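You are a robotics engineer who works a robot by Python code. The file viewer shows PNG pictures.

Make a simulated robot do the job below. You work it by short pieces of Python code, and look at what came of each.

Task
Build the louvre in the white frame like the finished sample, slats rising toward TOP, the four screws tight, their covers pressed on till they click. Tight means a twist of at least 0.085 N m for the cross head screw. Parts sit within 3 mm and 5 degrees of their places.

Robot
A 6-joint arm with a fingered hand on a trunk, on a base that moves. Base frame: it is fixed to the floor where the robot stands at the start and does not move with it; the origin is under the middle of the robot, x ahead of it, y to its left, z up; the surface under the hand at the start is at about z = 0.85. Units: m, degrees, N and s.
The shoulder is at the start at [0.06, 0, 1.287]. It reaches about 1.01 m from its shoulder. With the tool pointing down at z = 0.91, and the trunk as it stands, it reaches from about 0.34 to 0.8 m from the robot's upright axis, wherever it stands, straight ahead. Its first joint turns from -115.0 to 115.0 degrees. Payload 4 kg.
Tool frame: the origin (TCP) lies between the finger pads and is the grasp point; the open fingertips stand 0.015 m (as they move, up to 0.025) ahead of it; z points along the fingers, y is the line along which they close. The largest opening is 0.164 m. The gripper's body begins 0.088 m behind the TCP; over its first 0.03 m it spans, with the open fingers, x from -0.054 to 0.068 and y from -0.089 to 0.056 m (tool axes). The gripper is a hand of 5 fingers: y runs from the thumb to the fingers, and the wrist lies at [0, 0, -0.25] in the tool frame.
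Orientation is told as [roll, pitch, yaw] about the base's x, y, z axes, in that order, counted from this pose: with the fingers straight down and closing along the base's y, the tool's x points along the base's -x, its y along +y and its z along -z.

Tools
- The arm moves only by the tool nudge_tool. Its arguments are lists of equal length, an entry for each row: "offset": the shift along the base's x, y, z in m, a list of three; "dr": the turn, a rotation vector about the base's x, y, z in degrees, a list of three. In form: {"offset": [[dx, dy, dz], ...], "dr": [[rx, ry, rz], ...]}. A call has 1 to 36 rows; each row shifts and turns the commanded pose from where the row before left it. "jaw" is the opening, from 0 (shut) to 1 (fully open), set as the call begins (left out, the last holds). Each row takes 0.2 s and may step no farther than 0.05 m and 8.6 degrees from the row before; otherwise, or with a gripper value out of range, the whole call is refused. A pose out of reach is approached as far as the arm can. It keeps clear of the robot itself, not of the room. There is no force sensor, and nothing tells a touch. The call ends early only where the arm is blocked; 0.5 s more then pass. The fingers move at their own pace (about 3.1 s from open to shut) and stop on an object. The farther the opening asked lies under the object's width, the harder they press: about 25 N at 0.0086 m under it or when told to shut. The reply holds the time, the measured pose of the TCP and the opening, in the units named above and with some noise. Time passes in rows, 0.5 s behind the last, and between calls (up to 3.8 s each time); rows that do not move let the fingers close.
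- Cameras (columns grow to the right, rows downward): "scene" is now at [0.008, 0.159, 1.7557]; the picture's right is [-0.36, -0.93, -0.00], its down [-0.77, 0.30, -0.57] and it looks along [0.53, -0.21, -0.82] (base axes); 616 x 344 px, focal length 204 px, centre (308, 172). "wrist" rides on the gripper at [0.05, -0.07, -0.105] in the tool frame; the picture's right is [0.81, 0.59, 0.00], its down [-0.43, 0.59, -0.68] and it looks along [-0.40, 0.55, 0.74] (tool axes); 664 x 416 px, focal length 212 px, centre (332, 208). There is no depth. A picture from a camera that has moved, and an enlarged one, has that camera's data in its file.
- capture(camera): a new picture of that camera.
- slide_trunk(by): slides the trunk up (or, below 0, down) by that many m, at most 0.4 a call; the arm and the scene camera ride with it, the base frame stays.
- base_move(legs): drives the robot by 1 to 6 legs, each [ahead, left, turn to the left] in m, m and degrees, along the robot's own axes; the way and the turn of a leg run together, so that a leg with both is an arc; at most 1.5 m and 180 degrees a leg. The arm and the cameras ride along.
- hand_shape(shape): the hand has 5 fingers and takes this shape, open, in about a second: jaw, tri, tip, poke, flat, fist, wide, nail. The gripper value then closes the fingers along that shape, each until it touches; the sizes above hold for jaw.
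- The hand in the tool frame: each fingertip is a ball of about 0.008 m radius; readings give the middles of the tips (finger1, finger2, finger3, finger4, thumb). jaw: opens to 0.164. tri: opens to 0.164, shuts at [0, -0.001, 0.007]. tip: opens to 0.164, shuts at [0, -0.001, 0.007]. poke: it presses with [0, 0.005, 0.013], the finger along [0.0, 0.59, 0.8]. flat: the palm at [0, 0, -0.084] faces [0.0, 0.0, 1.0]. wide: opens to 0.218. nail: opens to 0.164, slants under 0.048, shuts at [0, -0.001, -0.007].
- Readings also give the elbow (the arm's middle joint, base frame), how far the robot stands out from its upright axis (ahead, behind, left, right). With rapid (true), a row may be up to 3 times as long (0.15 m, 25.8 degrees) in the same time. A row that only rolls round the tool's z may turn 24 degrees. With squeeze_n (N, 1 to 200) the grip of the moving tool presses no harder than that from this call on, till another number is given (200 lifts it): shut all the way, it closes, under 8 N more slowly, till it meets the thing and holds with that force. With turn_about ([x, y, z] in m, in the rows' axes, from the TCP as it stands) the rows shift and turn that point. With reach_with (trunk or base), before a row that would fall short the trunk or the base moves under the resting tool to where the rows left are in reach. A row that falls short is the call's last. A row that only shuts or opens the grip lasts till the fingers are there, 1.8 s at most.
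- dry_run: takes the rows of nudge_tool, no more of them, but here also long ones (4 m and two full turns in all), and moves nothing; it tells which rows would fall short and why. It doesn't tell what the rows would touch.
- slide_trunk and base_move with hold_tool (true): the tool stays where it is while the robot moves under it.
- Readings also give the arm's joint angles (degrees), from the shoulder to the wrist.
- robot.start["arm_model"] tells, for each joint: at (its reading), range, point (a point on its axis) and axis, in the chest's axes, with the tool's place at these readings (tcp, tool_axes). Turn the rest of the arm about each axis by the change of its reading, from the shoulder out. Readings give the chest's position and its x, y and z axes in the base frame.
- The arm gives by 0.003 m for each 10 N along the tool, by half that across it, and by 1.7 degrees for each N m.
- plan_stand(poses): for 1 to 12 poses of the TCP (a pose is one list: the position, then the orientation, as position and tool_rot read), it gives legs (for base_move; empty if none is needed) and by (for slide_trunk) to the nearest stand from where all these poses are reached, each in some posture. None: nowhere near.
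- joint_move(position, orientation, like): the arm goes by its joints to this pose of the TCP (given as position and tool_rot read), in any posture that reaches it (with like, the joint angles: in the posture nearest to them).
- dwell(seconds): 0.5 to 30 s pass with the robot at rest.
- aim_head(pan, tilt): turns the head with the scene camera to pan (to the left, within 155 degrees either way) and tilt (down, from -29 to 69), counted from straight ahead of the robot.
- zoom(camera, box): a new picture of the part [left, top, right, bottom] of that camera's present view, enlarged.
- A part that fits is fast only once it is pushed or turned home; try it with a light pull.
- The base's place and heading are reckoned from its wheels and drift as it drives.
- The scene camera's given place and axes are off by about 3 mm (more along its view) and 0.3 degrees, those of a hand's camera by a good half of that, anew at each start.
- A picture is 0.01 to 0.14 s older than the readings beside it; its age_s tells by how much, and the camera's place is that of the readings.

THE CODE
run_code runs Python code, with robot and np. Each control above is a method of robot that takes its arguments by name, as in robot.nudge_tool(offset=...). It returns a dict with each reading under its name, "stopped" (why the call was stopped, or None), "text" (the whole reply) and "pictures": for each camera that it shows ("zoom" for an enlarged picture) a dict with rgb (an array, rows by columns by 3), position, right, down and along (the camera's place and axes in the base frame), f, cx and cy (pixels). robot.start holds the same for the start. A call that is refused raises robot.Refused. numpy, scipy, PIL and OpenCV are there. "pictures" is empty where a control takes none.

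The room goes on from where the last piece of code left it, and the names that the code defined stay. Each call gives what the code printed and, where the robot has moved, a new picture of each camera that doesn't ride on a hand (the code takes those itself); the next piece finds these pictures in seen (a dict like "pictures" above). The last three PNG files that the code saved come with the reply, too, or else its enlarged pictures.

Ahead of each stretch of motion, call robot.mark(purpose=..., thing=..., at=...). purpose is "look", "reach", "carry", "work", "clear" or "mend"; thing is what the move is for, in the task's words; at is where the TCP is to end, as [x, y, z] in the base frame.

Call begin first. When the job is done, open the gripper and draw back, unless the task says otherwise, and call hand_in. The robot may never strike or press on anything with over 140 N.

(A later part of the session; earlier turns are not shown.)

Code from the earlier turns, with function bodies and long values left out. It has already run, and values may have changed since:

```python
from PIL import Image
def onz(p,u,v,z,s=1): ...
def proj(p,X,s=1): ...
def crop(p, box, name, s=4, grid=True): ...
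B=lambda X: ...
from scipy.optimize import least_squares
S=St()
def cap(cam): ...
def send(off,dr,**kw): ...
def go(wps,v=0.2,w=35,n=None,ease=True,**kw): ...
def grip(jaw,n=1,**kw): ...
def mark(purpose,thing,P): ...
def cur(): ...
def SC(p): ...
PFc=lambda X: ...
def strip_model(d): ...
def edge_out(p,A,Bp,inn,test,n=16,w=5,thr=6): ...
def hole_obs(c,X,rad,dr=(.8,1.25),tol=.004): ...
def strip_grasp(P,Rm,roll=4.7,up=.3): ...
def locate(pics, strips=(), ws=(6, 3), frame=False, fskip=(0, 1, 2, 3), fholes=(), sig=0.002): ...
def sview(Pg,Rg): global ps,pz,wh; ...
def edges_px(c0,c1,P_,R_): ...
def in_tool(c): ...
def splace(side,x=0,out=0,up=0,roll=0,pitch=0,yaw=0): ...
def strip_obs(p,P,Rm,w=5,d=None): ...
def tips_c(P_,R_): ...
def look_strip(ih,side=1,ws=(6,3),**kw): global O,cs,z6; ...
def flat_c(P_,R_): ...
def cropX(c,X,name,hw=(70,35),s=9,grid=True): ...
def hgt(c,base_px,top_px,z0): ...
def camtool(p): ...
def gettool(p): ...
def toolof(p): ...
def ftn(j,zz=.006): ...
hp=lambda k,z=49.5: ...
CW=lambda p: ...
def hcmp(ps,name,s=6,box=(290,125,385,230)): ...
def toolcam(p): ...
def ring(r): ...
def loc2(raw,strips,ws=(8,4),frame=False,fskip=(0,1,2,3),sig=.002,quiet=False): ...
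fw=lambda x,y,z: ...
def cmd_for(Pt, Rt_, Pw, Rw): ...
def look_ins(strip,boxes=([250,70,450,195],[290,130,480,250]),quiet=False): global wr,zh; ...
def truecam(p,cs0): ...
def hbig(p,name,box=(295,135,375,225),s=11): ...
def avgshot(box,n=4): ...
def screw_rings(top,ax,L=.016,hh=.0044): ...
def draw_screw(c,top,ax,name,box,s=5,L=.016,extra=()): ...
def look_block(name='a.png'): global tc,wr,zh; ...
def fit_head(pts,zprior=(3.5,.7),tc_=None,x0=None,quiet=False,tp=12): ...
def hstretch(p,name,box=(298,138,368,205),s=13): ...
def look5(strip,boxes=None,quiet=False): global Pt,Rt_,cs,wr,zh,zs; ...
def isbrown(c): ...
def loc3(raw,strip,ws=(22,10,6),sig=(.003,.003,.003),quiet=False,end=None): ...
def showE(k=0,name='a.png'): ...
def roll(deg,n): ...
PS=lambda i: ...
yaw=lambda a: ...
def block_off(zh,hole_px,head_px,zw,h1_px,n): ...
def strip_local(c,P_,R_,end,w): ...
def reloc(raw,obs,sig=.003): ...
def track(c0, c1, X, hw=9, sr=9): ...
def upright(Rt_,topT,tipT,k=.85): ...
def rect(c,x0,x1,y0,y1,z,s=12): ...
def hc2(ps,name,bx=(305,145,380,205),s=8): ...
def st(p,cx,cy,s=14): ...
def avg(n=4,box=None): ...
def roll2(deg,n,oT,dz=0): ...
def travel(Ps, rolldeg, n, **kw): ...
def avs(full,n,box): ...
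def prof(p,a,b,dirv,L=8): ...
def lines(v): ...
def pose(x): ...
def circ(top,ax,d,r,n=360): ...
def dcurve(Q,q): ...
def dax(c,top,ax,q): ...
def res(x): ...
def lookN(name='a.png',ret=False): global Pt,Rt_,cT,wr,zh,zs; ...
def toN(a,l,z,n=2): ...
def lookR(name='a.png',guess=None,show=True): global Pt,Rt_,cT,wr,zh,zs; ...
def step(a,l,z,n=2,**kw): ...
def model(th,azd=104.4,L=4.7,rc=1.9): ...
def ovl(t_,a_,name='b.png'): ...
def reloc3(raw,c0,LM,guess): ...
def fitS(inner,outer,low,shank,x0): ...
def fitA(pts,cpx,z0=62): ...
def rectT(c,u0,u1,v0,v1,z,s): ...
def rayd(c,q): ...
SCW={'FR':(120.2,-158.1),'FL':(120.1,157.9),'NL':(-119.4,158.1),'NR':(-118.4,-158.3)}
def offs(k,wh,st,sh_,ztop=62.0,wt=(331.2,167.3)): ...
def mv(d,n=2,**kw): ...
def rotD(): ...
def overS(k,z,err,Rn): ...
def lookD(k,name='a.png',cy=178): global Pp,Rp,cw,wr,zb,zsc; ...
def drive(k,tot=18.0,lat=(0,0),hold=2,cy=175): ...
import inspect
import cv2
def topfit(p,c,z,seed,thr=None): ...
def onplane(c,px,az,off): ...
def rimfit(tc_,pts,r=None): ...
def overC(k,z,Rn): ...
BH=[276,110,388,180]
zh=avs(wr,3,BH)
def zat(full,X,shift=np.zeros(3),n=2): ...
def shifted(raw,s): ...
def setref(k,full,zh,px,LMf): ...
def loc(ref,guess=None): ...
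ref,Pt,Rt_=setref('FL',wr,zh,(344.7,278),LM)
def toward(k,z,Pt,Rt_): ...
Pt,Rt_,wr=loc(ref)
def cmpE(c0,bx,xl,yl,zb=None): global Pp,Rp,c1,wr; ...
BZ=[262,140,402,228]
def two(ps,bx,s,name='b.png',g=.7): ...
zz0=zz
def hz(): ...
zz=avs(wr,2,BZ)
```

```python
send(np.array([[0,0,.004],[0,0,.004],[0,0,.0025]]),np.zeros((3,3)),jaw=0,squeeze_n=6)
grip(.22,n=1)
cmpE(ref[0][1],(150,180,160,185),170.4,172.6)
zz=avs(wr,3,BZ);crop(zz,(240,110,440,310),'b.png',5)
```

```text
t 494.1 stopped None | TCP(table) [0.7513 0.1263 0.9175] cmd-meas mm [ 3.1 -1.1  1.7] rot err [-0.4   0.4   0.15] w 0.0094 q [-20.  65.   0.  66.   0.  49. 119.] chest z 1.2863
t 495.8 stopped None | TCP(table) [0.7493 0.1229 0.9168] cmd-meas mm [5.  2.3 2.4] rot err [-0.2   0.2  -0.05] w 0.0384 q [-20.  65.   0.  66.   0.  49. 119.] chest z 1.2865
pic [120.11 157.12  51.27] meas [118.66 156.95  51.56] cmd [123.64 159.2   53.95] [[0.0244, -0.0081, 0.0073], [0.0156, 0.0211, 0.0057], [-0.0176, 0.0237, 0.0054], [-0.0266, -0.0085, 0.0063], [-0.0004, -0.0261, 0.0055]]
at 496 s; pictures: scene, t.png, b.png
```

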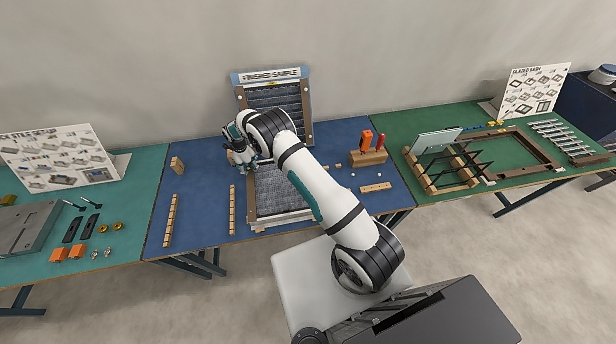

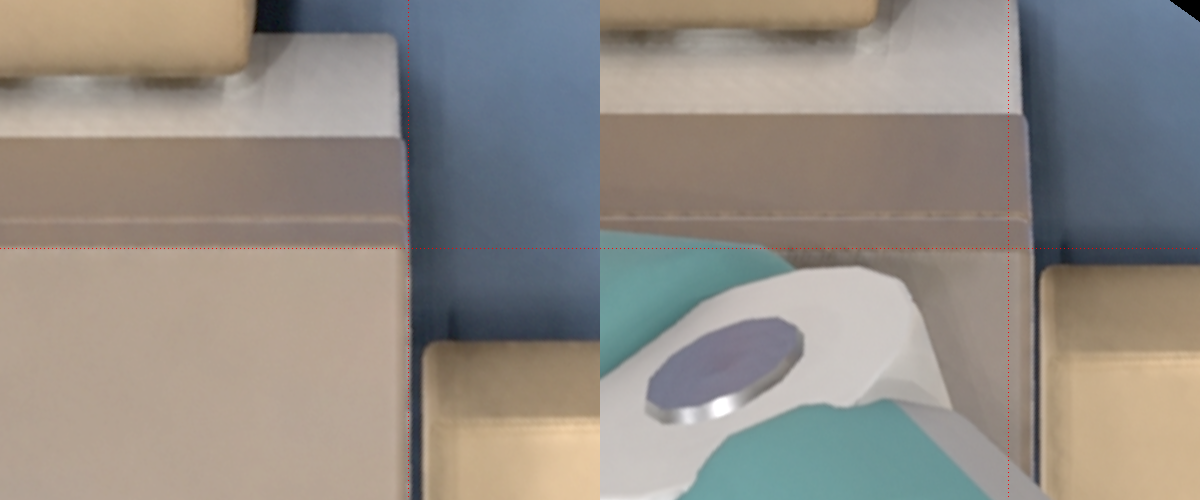

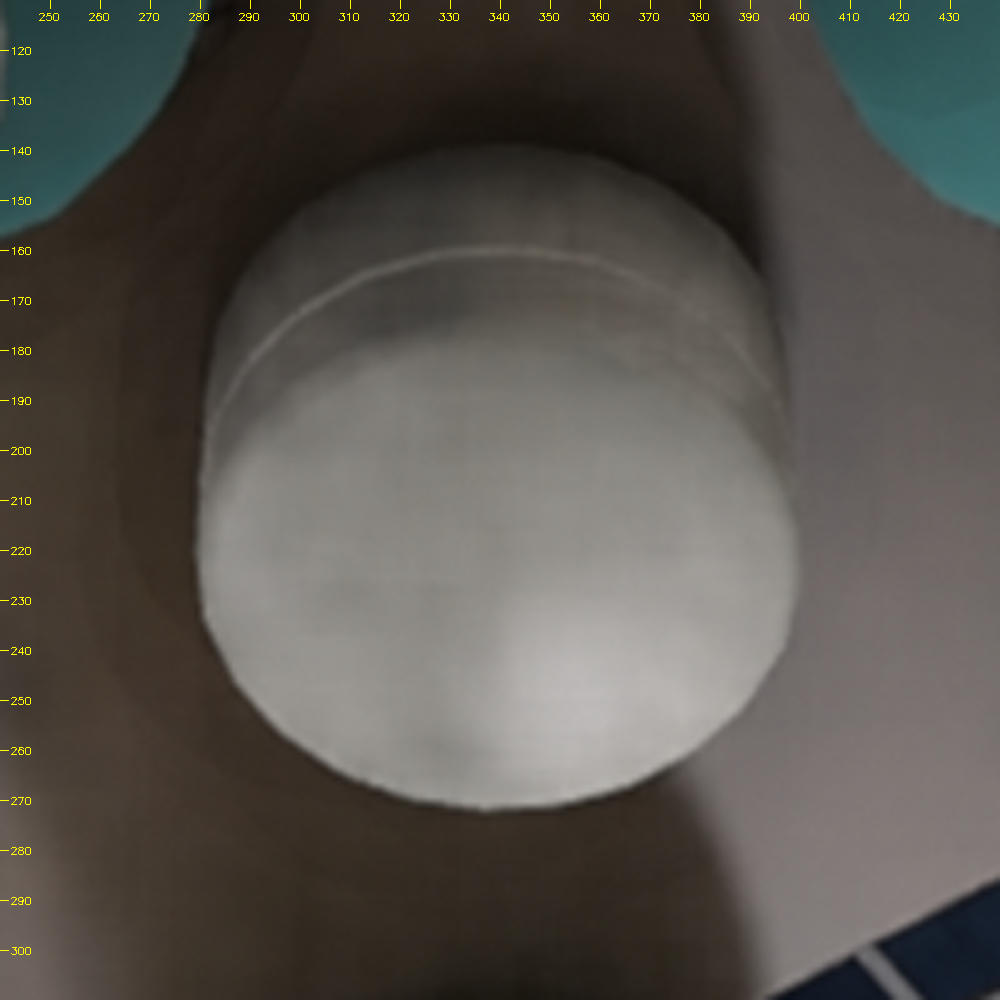

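```python
def covfit(p,c,pts,r=.0083):
    def res(q):
        X=np.array([onz(c,x,y,q[2]) for x,y in pts])[:,:2];return (np.hypot(*(X-q[:2]).T)-r)*1000
    X0=onz(c,*np.mean(pts,0),fw(0,0,57.7)[2]);o=least_squares(res,X0,x_scale=.001);return o.x,o.fun.round(2)
cz=shifted(zz,S.FRm@np.array([-1.15,.15,0])/1000)
pts=[(279.4,220),(399.3,224),(338,272),(297,258.3),(381,259.5),(287,246),(391,248),(310,266),(365,268)]
X,e=covfit(zz,cz,pts);print(PFc(X),e)
print('top centre if flush',PFc(onz(cz,339.3,223,fw(0,0,57.9)[2])))
print('near bottom edge on strip',PFc(onz(cz,341,138.5,fw(0,0,49.5)[2])),'dist to screw',np.hypot(*(PFc(onz(cz,341,138.5,fw(0,0,49.5)[2]))[:2]-SCW['FL'])))
sc=cap('scene');q=proj(sc,fw(*SCW['FL'],65));zsc=avs(sc,3,list(np.r_[q-[51.5,29],q+[51.5,29]]));crop(zsc,(258,122,358,222),'b.png',8)
```

```text
[120.57 158.76  60.18] [ 0.09 -0.05 -0.05  0.02  0.1  -0.11 -0.06 -0.02  0.07]
top centre if flush [119.85 157.82  57.9 ]
near bottom edge on strip [125.07 164.63  49.5 ] dist to screw 8.3662297362671
at 496 s; pictures: b.png
```

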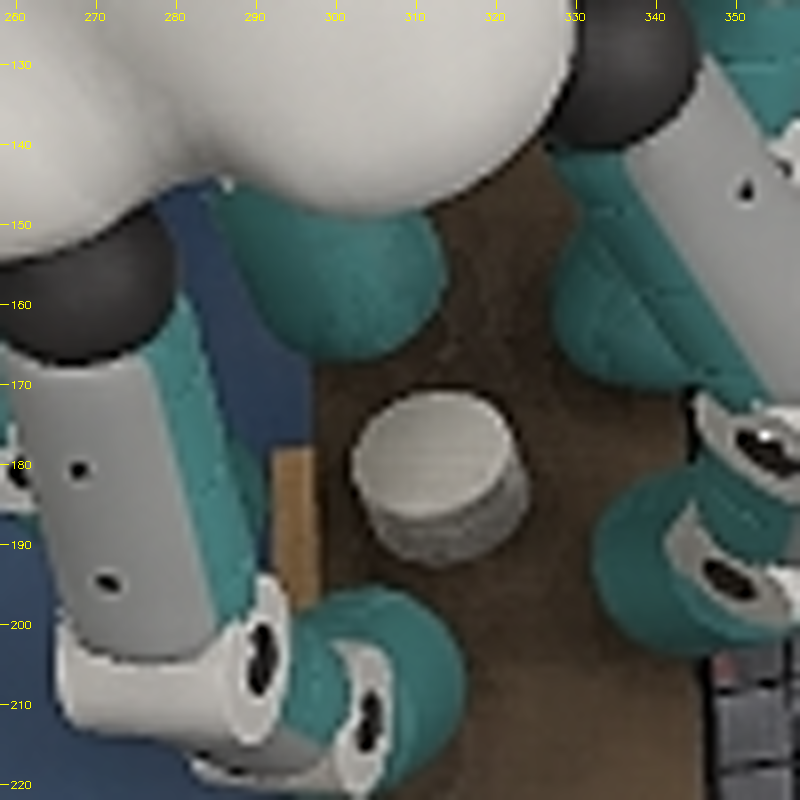

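```python
mark('work','cover',cur()[0]+[0,0,.012])
r=grip(0,n=1,squeeze_n=5);print(r['fingertips'],hz())
send(np.array([[0,0,.0015],[0,0,.0015]]),np.zeros((2,3)));print(S.r['fingertips'],hz())
wr=cap('wrist');zz0=avs(wr,2,BZ)
send(np.array([[0,0,.003],[0,0,.003],[0,0,.003]]),np.zeros((3,3)));print(S.r['fingertips'],hz())
wr=cap('wrist');zz=avs(wr,2,BZ);two([zz0,zz],(240,80,440,310),4)
sc=cap('scene');zsc=avs(sc,3,list(np.r_[q-[51.5,29],q+[51.5,29]]));crop(zsc,(258,122,358,222),'a.png',8)
```

```text
t 497.3 stopped None | TCP(table) [0.75   0.1233 0.9175] cmd-meas mm [4.3 1.9 1.7] rot err [-0.2   0.2  -0.05] w 0.0144 q [-20.  65.   0.  66.   0.  49. 119.] chest z 1.2864
[[0.0148, -0.0047, 0.0069], [0.0095, 0.0117, 0.0068], [-0.0084, 0.0109, 0.0069], [-0.0146, -0.0049, 0.007], [0.0006, -0.016, 0.0061]] (np.float64(66.32), np.float64(67.27), np.float64(68.95))
t 498.1 stopped None | TCP(table) [0.7502 0.1234 0.9176] cmd-meas mm [4.1 1.8 4.6] rot err [-0.2   0.2  -0.05] w 0.0146 q [-20.  64.   0.  66.   0.  49. 119.] chest z 1.2875
[[0.0136, -0.0051, 0.0076], [0.008, 0.01, 0.0068], [-0.0083, 0.0109, 0.0057], [-0.0128, -0.0041, 0.0064], [0.0002, -0.015, 0.0057]] (np.float64(66.43), np.float64(67.37), np.float64(71.95))
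t 499.0 stopped None | TCP(table) [0.7507 0.1227 0.929 ] cmd-meas mm [3.6 2.4 2.2] rot err [-0.3   0.2  -0.05] w 0.0141 q [-20.  63.   0.  67.   0.  49. 119.] chest z 1.2876
[[0.0141, -0.0051, 0.0065], [0.0081, 0.0115, 0.007], [-0.0083, 0.0109, 0.0057], [-0.0139, -0.0051, 0.0062], [0.0002, -0.015, 0.0057]] (np.float64(76.96), np.float64(78.77), np.float64(80.95))
at 499 s; pictures: scene, b.png, a.png
```

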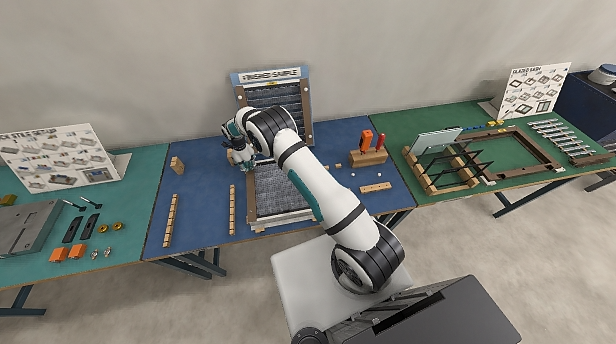

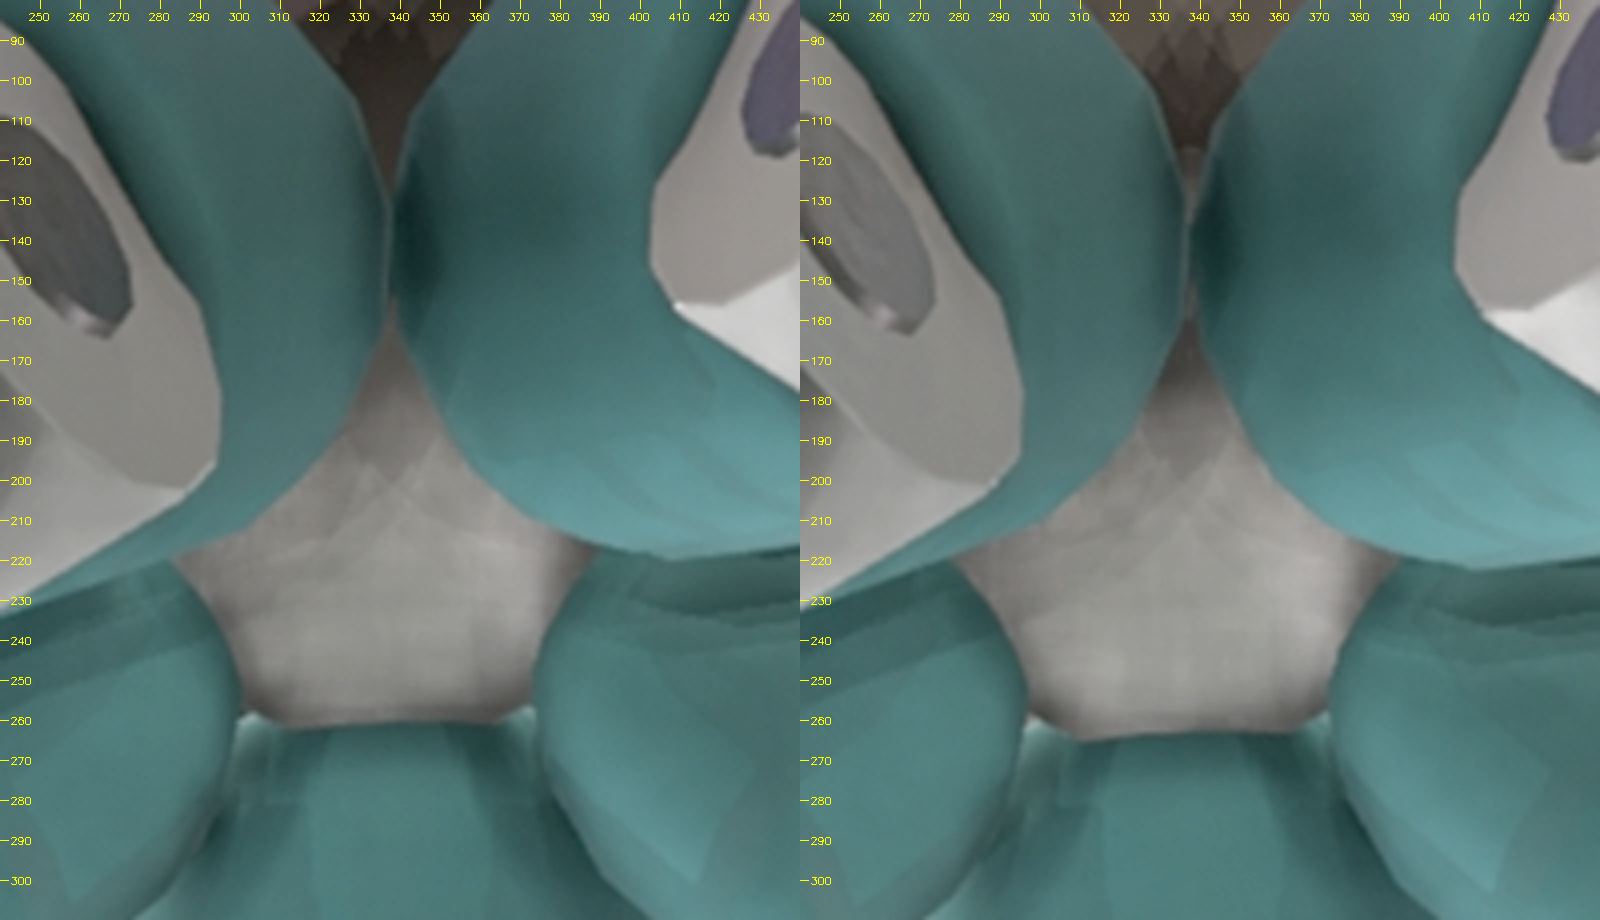

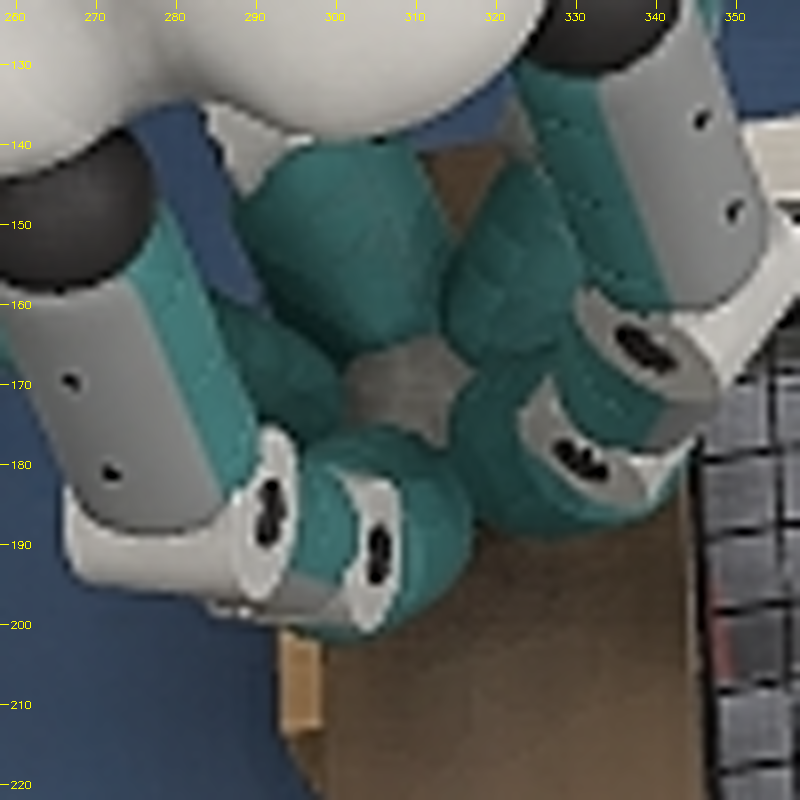

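```python
cs_=SC(zsc);zt=fw(0,0,49.5)[2]
crop(zsc,(290,120,360,160),'a.png',16)
e_far=PFc(onz(cs_,316,140.5,zt));e_out=PFc(onz(cs_,297.8,215,zt));e_in=PFc(onz(cs_,344.7,215,zt));print(e_far,e_out,e_in)
for z in (56,57.9,60,62): print(z,PFc(onz(cs_,312.2,178.7,fw(0,0,z)[2])),PFc(onz(cz,339.3,223,fw(0,0,z)[2])))
```

```text
[168.94 155.14  49.5 ] [ 90.66 173.2   49.5 ] [ 82.72 133.89  49.5 ]
56 [121.93 158.47  56.  ] [119.05 156.65  56.  ]
57.9 [120.45 158.07  57.9 ] [119.85 157.82  57.9 ]
60 [118.81 157.62  60.  ] [120.74 159.1   60.  ]
62 [117.25 157.19  62.  ] [121.59 160.33  62.  ]
at 499 s; pictures: a.png
```

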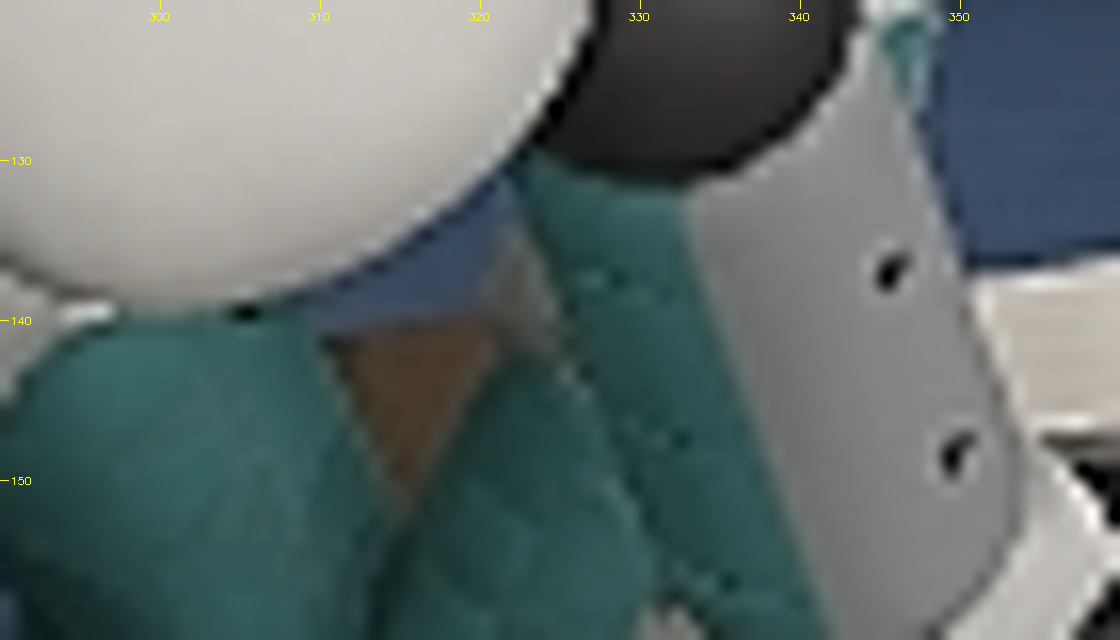

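```python
def covT(zz,pts,z):
    tcz=toolcam(zz);X=np.array([onz(tcz,x,y,z) for x,y in pts])[:,:2]
    o=least_squares(lambda q:(np.hypot(*(X-q).T)-.0084)*1000,[0,0.],x_scale=.001);print('cover in tool',o.x*1000,o.fun.round(2));return o.x
xy=covT(zz,[(297.5,258.5),(302,262),(367,260.5),(371.5,257)],.0087)
print('near rim',onz(toolcam(zz),337,176,.0087)*1000)
cvT=np.array([xy[0],xy[1],.017])
cmpE(ref[0][1],(150,180,160,185),170.4,172.6)
```

```text
cover in tool [-0.7683  0.3174] [-0.08  0.08  0.05 -0.06]
near rim [ 4.2817 -5.8068  8.7   ]
pic [120.07 158.43  59.95] meas [120.24 157.71  61.76] cmd [123.77 160.08  63.95] [[0.0141, -0.0051, 0.0065], [0.0081, 0.0115, 0.007], [-0.0083, 0.0109, 0.0057], [-0.0139, -0.0051, 0.0062], [0.0002, -0.015, 0.0057]]
at 499 s; pictures: t.png
```

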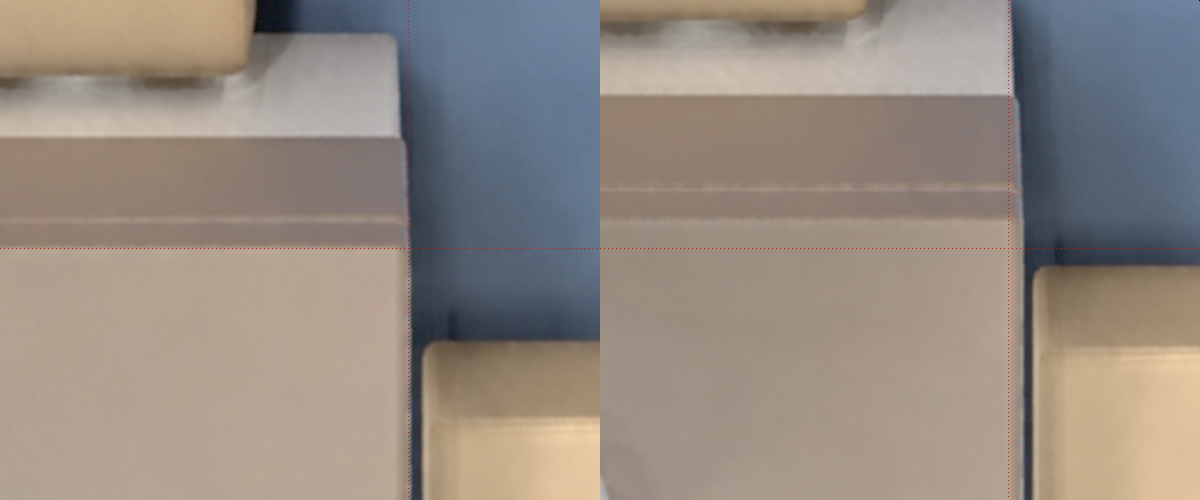

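```python
mark('mend','cover',cur()[0]+[0,0,-.022])
recs=[]
def rec():
    w=cap('wrist');recs.append(dict(w=w,s=avs(w,2,[553,130,664,199]),e=avs(w,2,[330,80,441,149]),c=avs(w,2,BZ),n=avs(w,2,[110,250,221,319]),h=hz(),ft=S.r['fingertips']));print(np.round(recs[-1]['h'],2))
rec()
send(np.array([S.FRm@[.0003,.0005,-.003],[0,0,-.003]]),np.zeros((2,3)));rec()
for dz,sq in ((3,None),(3,None),(3,12),(3,None),(4,20)):
    send(np.array([[0,0,-dz/2000]]*2),np.zeros((2,3)),**({} if sq is None else dict(jaw=0,squeeze_n=sq)));rec()
two([r['c'] for r in recs[1::2]]+[recs[-1]['c']],(280,150,400,300),3)
two([r['s'] for r in recs[1::2]]+[recs[-1]['s']],(130,50,530,400),1,name='a.png')
```

```text
[76.96 78.77 80.95]
t 499.8 stopped None | TCP(table) [0.7497 0.1239 0.9213] cmd-meas mm [4.9 1.8 3.9] rot err [-0.2   0.2  -0.05] w 0.0141 q [-20.  64.   0.  67.   0.  49. 119.] chest z 1.2876
[71.54 71.07 74.95]
t 500.5 stopped None | TCP(table) [0.7497 0.1223 0.919 ] cmd-meas mm [5.  3.3 3.2] rot err [-0.2   0.2  -0.05] w 0.0142 q [-20.  64.   0.  66.   0.  49. 119.] chest z 1.2876
[68.9  68.77 71.95]
t 501.4 stopped None | TCP(table) [0.7494 0.1243 0.9183] cmd-meas mm [5.3 1.3 0.9] rot err [-0.3   0.3  -0.05] w 0.0141 q [-20.  65.   0.  66.   0.  49. 119.] chest z 1.2877
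[67.96 68.07 68.95]
t 502.1 stopped None | TCP(table) [0.7499 0.1229 0.9167] cmd-meas mm [ 4.7  2.8 -0.5] rot err [-0.3   0.3  -0.05] w 0.015 q [-20.  65.   0.  66.   0.  49. 119.] chest z 1.2872
[67.16 66.47 65.95]
t 502.6 stopped None | TCP(table) [0.7499 0.1224 0.9161] cmd-meas mm [ 4.8  3.3 -2.9] rot err [-0.3   0.3  -0.05] w 0.0151 q [-20.  65.   0.  66.   0.  49. 119.] chest z 1.2872
[65.57 65.87 62.95]
t 503.4 stopped None | TCP(table) [0.75   0.1225 0.9156] cmd-meas mm [ 4.7  3.2 -6.4] rot err [-0.3   0.3  -0.05] w 0.0154 q [-20.  65.   0.  65.   0.  49. 119.] chest z 1.2872
[65.07 65.37 58.95]
at 503 s; pictures: scene, b.png, a.png
```

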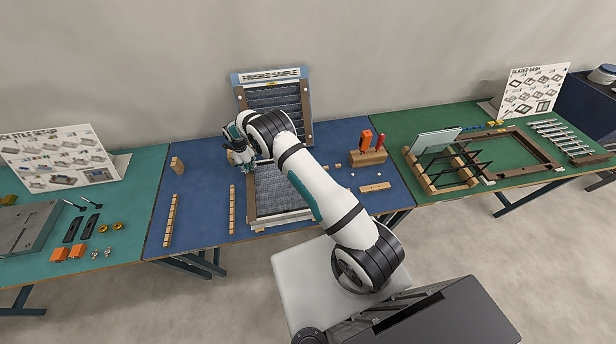

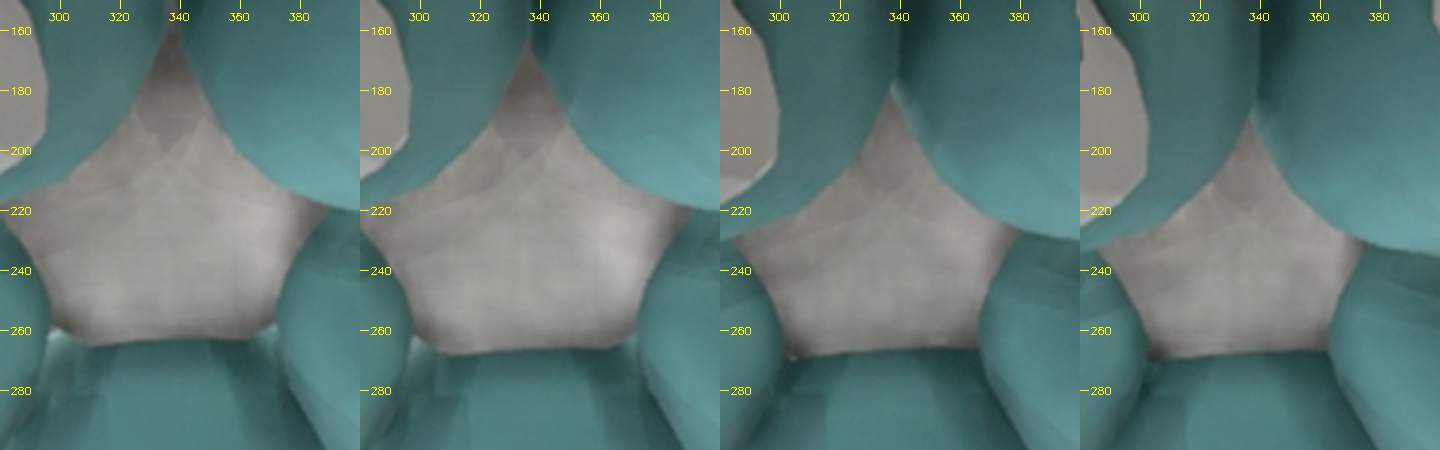

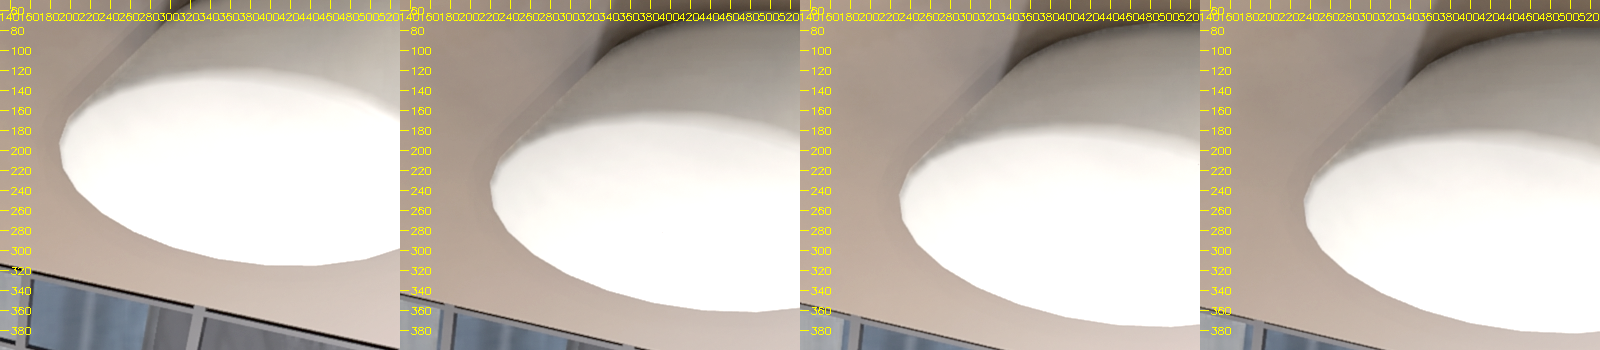

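```python
send(np.array([[0,0,-.002]]*2),np.zeros((2,3)));rec()
mark('work','cover',cur()[0]+[0,0,.016])
send(np.array([[0,0,.005],[0,0,.005],[0,0,.004]]),np.zeros((3,3)),jaw=0,squeeze_n=5);rec()
send(np.array([[0,0,.001],[0,0,.001]]),np.zeros((2,3)));rec()
def tm(a,b,bx):
    A=a['rgb'].astype(np.float32).mean(2)[bx[1]:bx[3],bx[0]:bx[2]];m=cv2.matchTemplate(b['rgb'].astype(np.float32).mean(2),A,cv2.TM_CCOEFF_NORMED);j,i=np.unravel_index(m.argmax(),m.shape)
    di=(m[j,i-1]-m[j,i+1])/(2*(m[j,i-1]-2*m[j,i]+m[j,i+1]));dj=(m[j-1,i]-m[j+1,i])/(2*(m[j-1,i]-2*m[j,i]+m[j+1,i]));return np.round([i+di-bx[0],j+dj-bx[1],m.max()],2)
for r in recs[1:]: print(np.round(r['h'],1),tm(recs[3]['s'],r['s'],(200,150,330,330)),np.round(np.mean([np.hypot(f[0],f[1]) for f in r['ft']])*1000,1),np.round(np.mean([f[2] for f in r['ft']])*1000,1))
```

```text
t 504.0 stopped None | TCP(table) [0.7506 0.1236 0.9169] cmd-meas mm [  4.1   2.1 -11.7] rot err [-0.3   0.4  -0.05] w 0.0153 q [-20.  66.   0.  65.   0.  49. 119.] chest z 1.2878
[64.96 66.67 54.95]
t 505.1 stopped None | TCP(table) [0.75   0.1242 0.9169] cmd-meas mm [4.7 1.4 2.3] rot err [-0.2   0.2  -0.05] w 0.0139 q [-20.  65.   0.  66.   0.  49. 119.] chest z 1.2857
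[66.56 66.67 68.95]
t 505.9 stopped None | TCP(table) [0.7498 0.1244 0.9174] cmd-meas mm [4.9 1.3 3.8] rot err [-0.2   0.2  -0.05] w 0.0144 q [-20.  64.   0.  66.   0.  49. 119.] chest z 1.2858
[67.07 67.17 70.95]
[71.5 71.1 75. ] [-31.78 -41.92   1.  ] 14.5 6.2
[68.9 68.8 72. ] [-16.04 -11.85   1.  ] 14.5 6.2
[68.  68.1 69. ] [ 0.   -0.01  1.  ] 14.2 6.2
[67.2 66.5 66. ] [1.98 9.91 1.  ] 13.1 6.1
[65.6 65.9 63. ] [ 8.81 12.42  1.  ] 13.2 5.9
[65.1 65.4 59. ] [14.25 18.54  1.  ] 13.1 5.8
[65.  66.7 55. ] [14.89 18.09  1.  ] 13.0 5.5
[66.6 66.7 69. ] [7.14 5.83 1.  ] 13.5 6.0
[67.1 67.2 71. ] [5.23 2.59 1.  ] 14.1 6.3
at 506 s; pictures: scene, 1955_zoom.png, 1956_zoom.png, 1957_zoom.png
```

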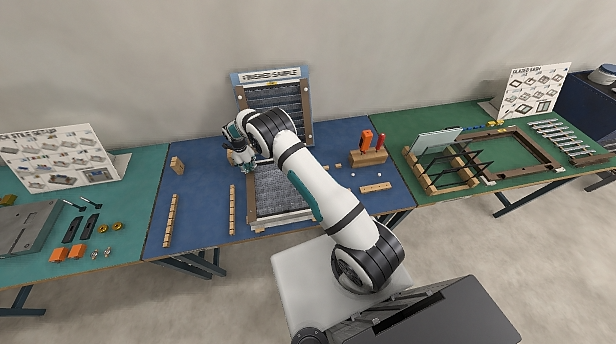

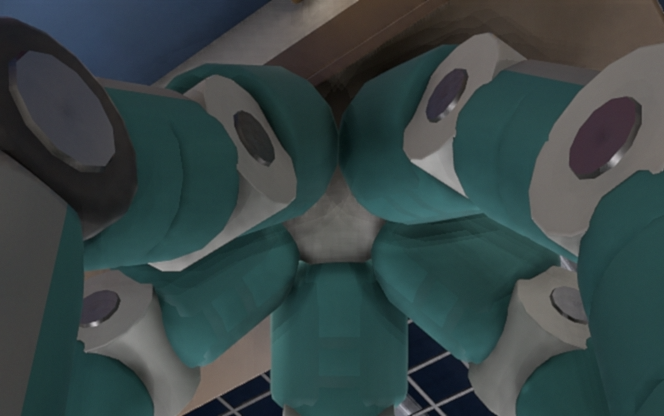

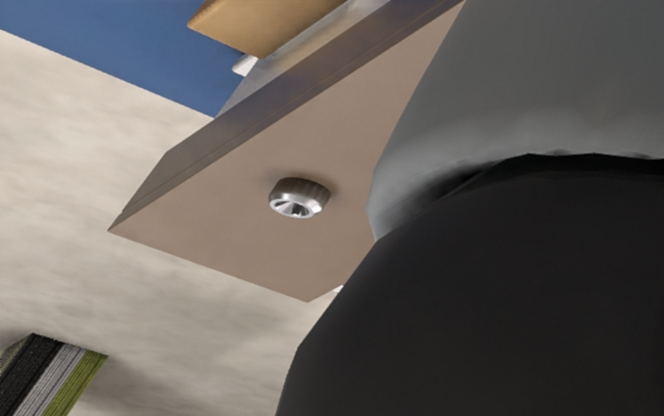

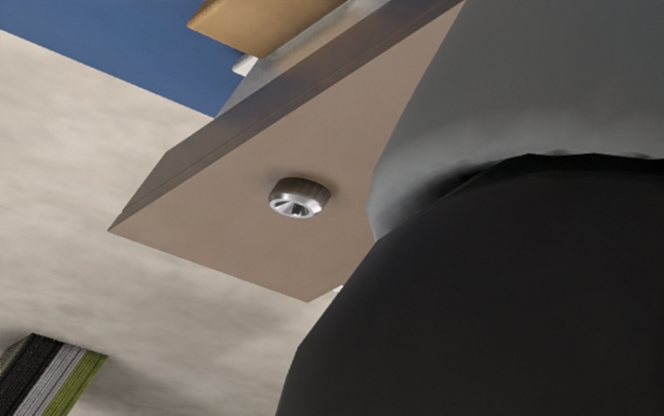

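```python
mark('clear','cover',cur()[0]+[0,0,.04])
grip(.24,n=1)
wr=cap('wrist');zzA=avs(wr,3,BZ);zeA=avs(wr,3,[330,70,441,139]);wrA=wr;hA=hz();print(hA)
sc=cap('scene');q=proj(sc,fw(*SCW['FL'],65));zsA=avs(sc,4,list(np.r_[q-[51.5,29],q+[51.5,29]]))
crop(zzA,(240,110,440,310),'b.png',5);crop(zsA,(268,132,358,222),'a.png',10)
```

```text
t 507.3 stopped None | TCP(table) [0.7495 0.1225 0.9183] cmd-meas mm [5.2 3.2 2.9] rot err [-0.2   0.2  -0.05] w 0.0381 q [-20.  64.   0.  66.   0.  49. 119.] chest z 1.2858
(np.float64(67.63), np.float64(68.07), np.float64(70.95))
at 507 s; pictures: scene, b.png, a.png
```

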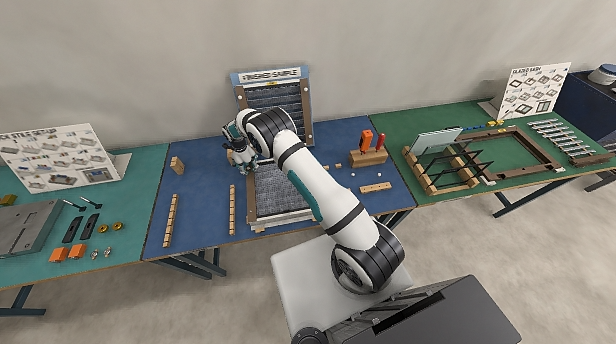

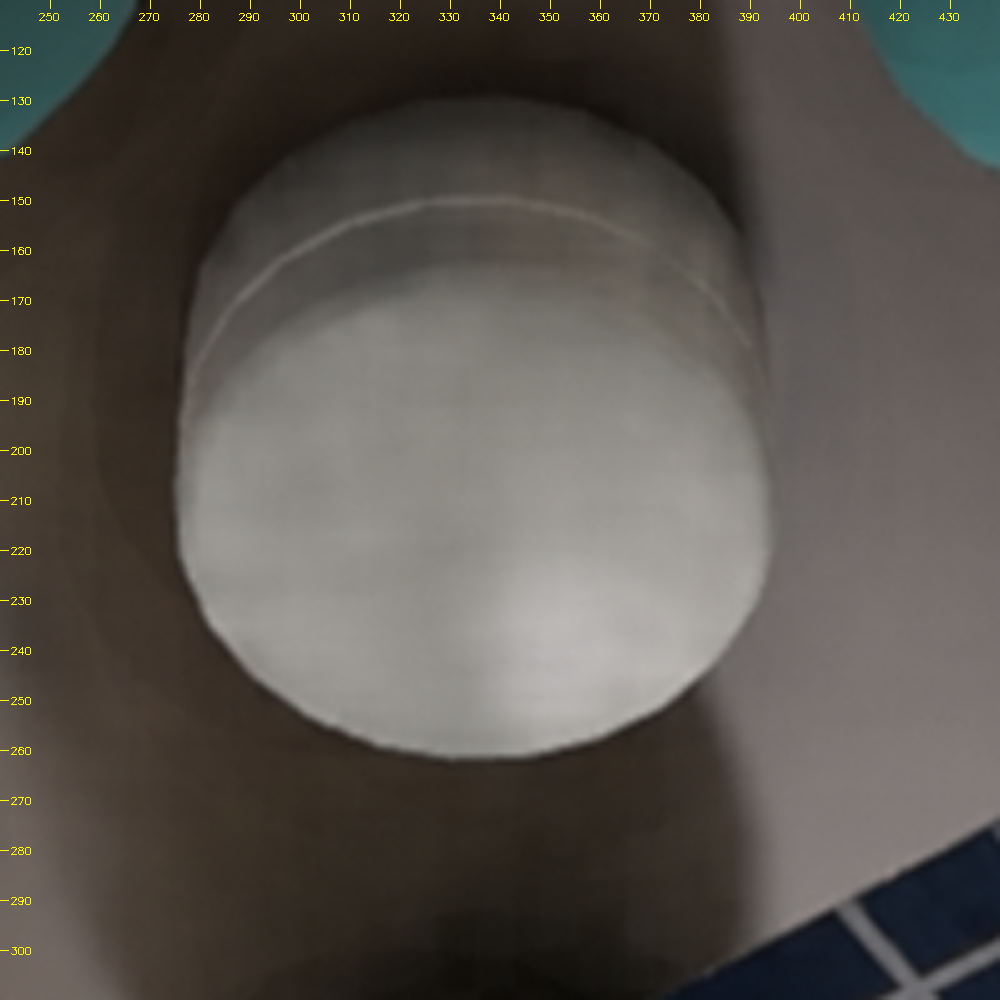

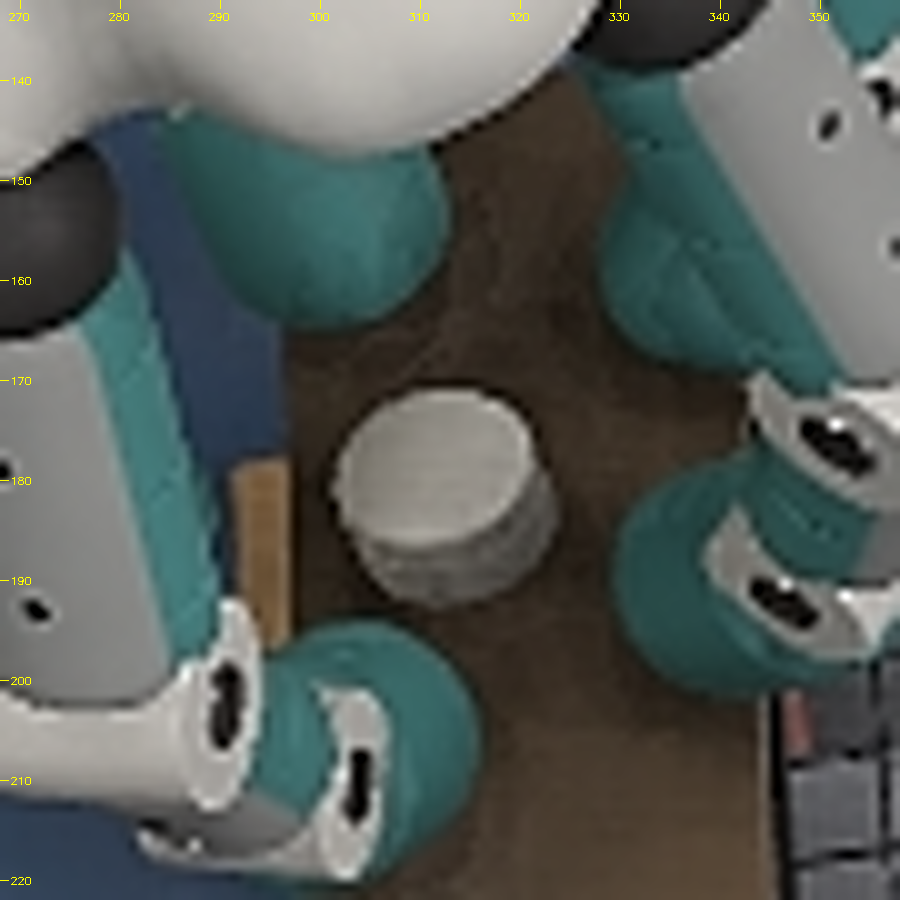

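```python
Pa,Ra=cur();go([(Pa+[0,0,.038],Ra)],v=.1)
wr=cap('wrist');zzB=avs(wr,3,BH);zeB=avs(wr,3,[316,60,427,129]);hB=hz();print(hB)
sc=cap('scene');zsB=avs(sc,4,list(np.r_[q-[51.5,29],q+[51.5,29]]))
crop(zzB,(260,180,430,350),'b.png',6);crop(zsB,(268,122,358,222),'a.png',10)
bx=(150,180,160,185)
im=np.hstack([rect(c,*bx,49.5,20) for c in (ref[0][1],CW(zeA),CW(zeB))]);im=np.clip((im/255.)**.6*330,0,255).astype(np.uint8)
for x0 in (0,600,1200): im[::4,x0+408]=[255,0,0]
im[248,::4]=[255,0,0];Image.fromarray(im).save('t.png')
```

```text
t 508.6 stopped None | TCP(table) [0.7498 0.1237 0.9569] cmd-meas mm [4.9 2.  2.3] rot err [-0.2   0.2  -0.05] w 0.0385 q [-20.  60.   0.  68.   0.  51. 119.] chest z 1.2858
(np.float64(105.15), np.float64(106.67), np.float64(108.95))
at 509 s; pictures: scene, b.png, a.png, t.png
```

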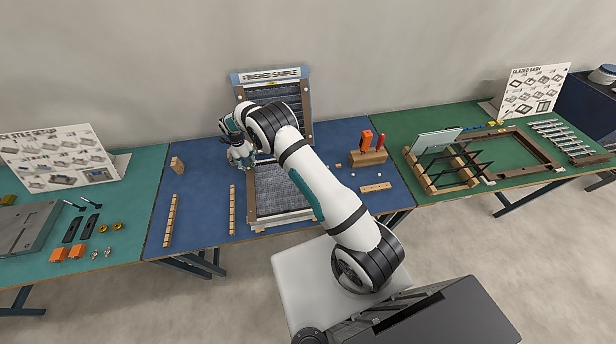

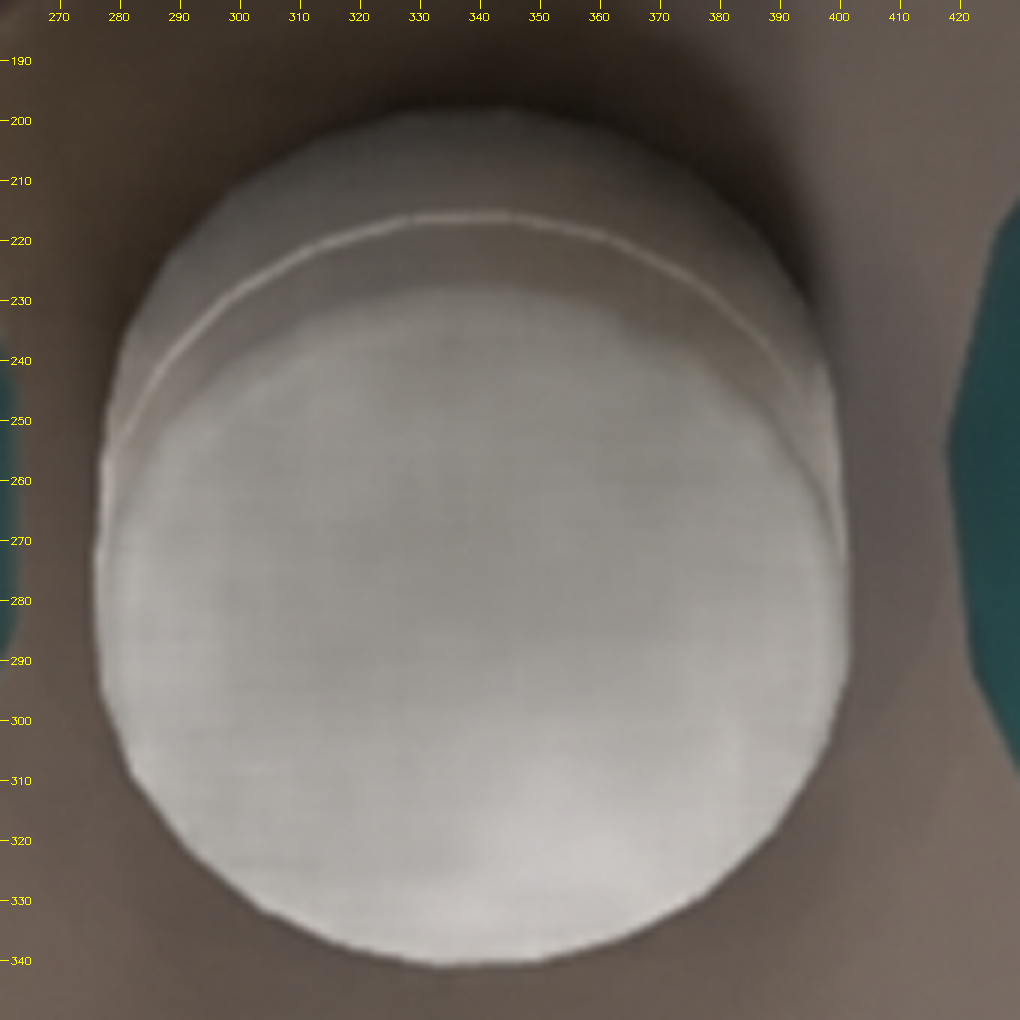

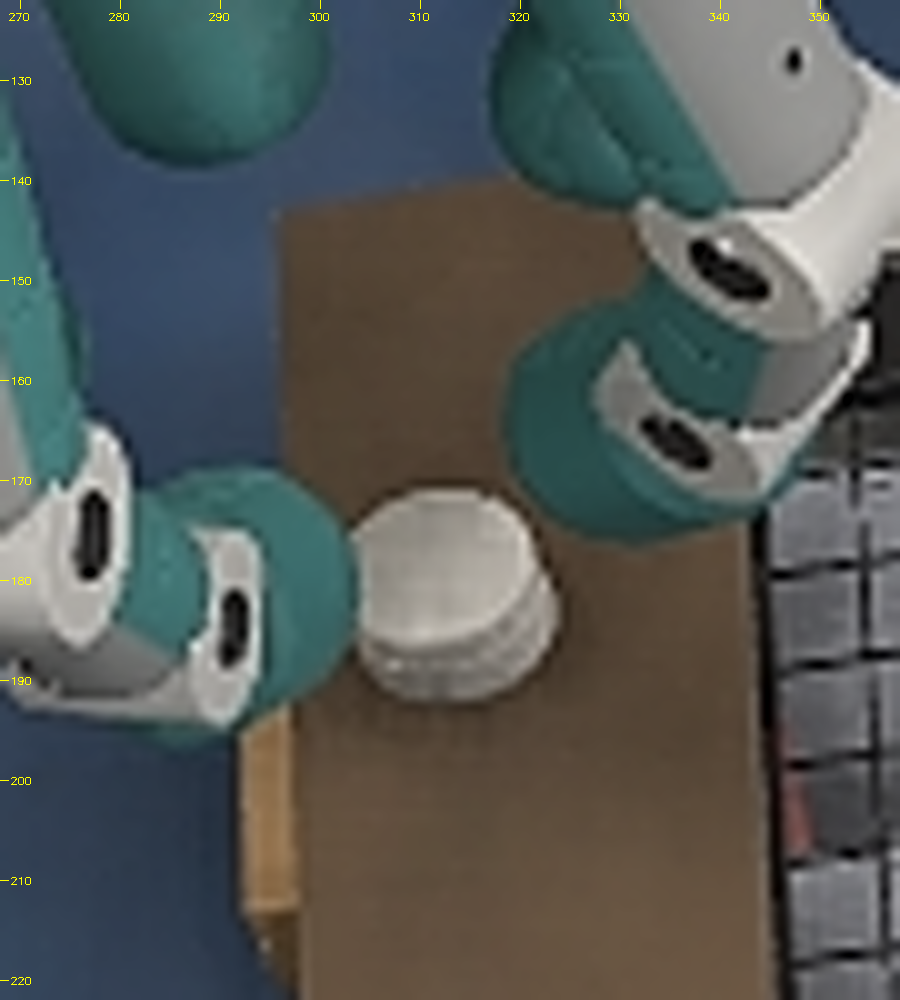

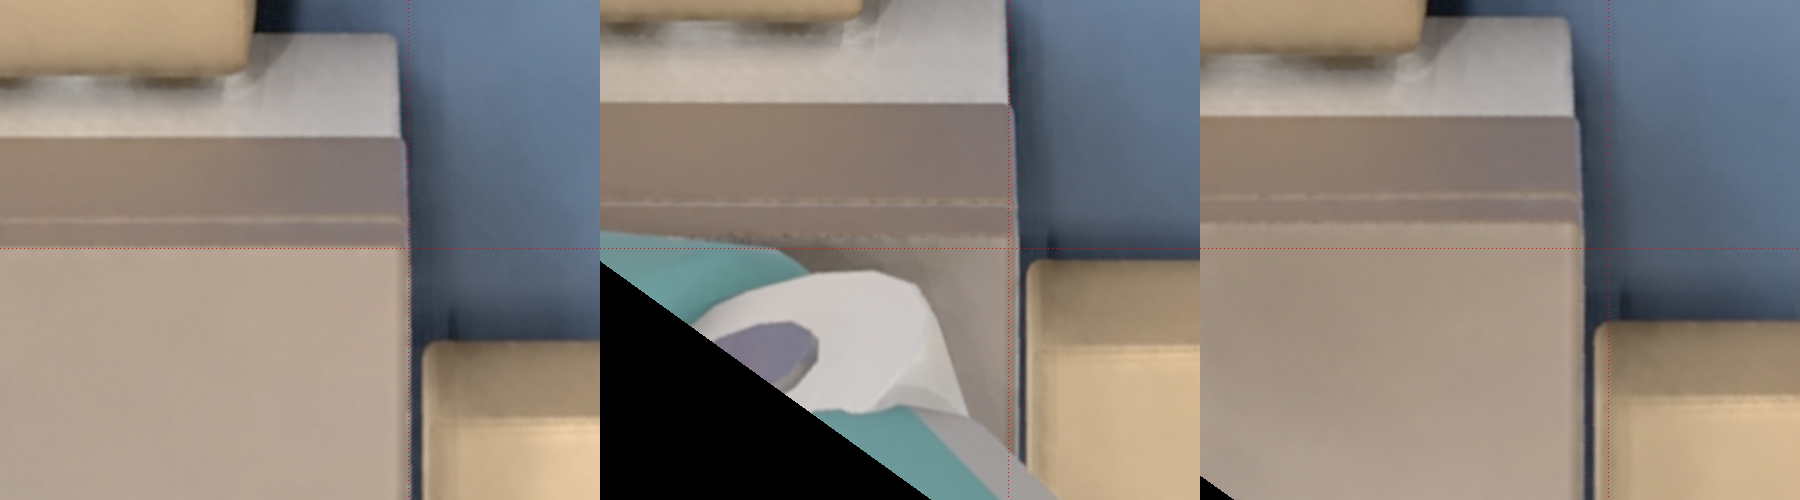

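```python
cB=shifted(zzB,S.FRm@np.array([1.3,-1.3,0])/1000)
top=[(275.8,280),(401.8,286),(338,341),(303,331),(378,328.5),(282,309),(398,304),(318,337.5),(360,337.5)]
bot=[(338.5,197.5),(320,200),(358,200.5),(300,210.5),(378,212),(290,221),(389,223)]
def circ(c,pts,z):
    X=np.array([PFc(onz(c,x,y,fw(0,0,z)[2])) for x,y in pts])[:,:2]
    return least_squares(lambda q:np.hypot(*(X-q[:2]).T)-q[2],np.r_[X.mean(0),8.]).x.round(2)
for z in (57,58,59,60): print('top',z,circ(cB,top,z))
for z in (49.5,50.5,51.5): print('bot',z,circ(cB,bot,z),np.hypot(*(PFc(onz(cB,338.5,197.5,fw(0,0,z)[2]))[:2]-SCW['FL'])))
# bare head: base and top in the reference picture
c0=shifted(zh,fw(*SCW['FL'],53.7)-onz(CW(zh),344.7,278,fw(0,0,53.7)[2]))
print('head base near edge',np.hypot(*(PFc(onz(c0,344.7,234.5,fw(0,0,49.5)[2]))[:2]-SCW['FL'])),'head radius',np.hypot(*(PFc(onz(c0,312.3,272,fw(0,0,52.5)[2]))-PFc(onz(c0,377,272,fw(0,0,52.5)[2])))[:2])/2)
cs_=SC(zsB);print('scene corner',PFc(onz(cs_,295.8,143,zt)),[PFc(onz(cs_,311.7,178.6,fw(0,0,z)[2])) for z in (58,59,60)],PFc(onz(cs_,312.5,192.3,zt)))
```

```text
top 57 [119.66 157.22   8.6 ]
top 58 [119.98 157.68   8.54]
top 59 [120.29 158.13   8.49]
top 60 [120.61 158.59   8.43]
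bot 49.5 [120.18 158.01   8.27] 8.400059523598614
bot 50.5 [120.49 158.45   8.21] 8.874345046255531
bot 51.5 [120.8  158.88   8.15] 9.348636264183126
head base near edge 4.370926675202861 head radius 4.49006959856971
scene corner [169.62 172.39  49.5 ] [array([120.53, 157.97,  58.  ]), array([119.75, 157.76,  59.  ]), array([118.97, 157.55,  60.  ])] [112.19 159.6   49.5 ]
at 509 s; pictures: none, as the robot has not moved
```

```python
sc=cap('scene');q2=proj(sc,B(np.array([.68,-.46,.88])));zs3=avs(sc,3,list(np.r_[q2-[56,31.3],q2+[56,31.3]]));crop(zs3,(0,0,616,344),'a.png',2)
c3=SC(zs3)
for X in ([.781,-.4727,.859],[.6359,-.4122,.859],[.609,-.552,.859]): print(X,proj(c3,B(np.array(X))))
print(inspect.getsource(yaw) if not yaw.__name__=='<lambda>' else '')
```

```text
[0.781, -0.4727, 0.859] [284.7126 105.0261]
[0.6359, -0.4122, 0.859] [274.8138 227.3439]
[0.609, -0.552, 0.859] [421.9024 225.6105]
at 509 s; pictures: a.png
```

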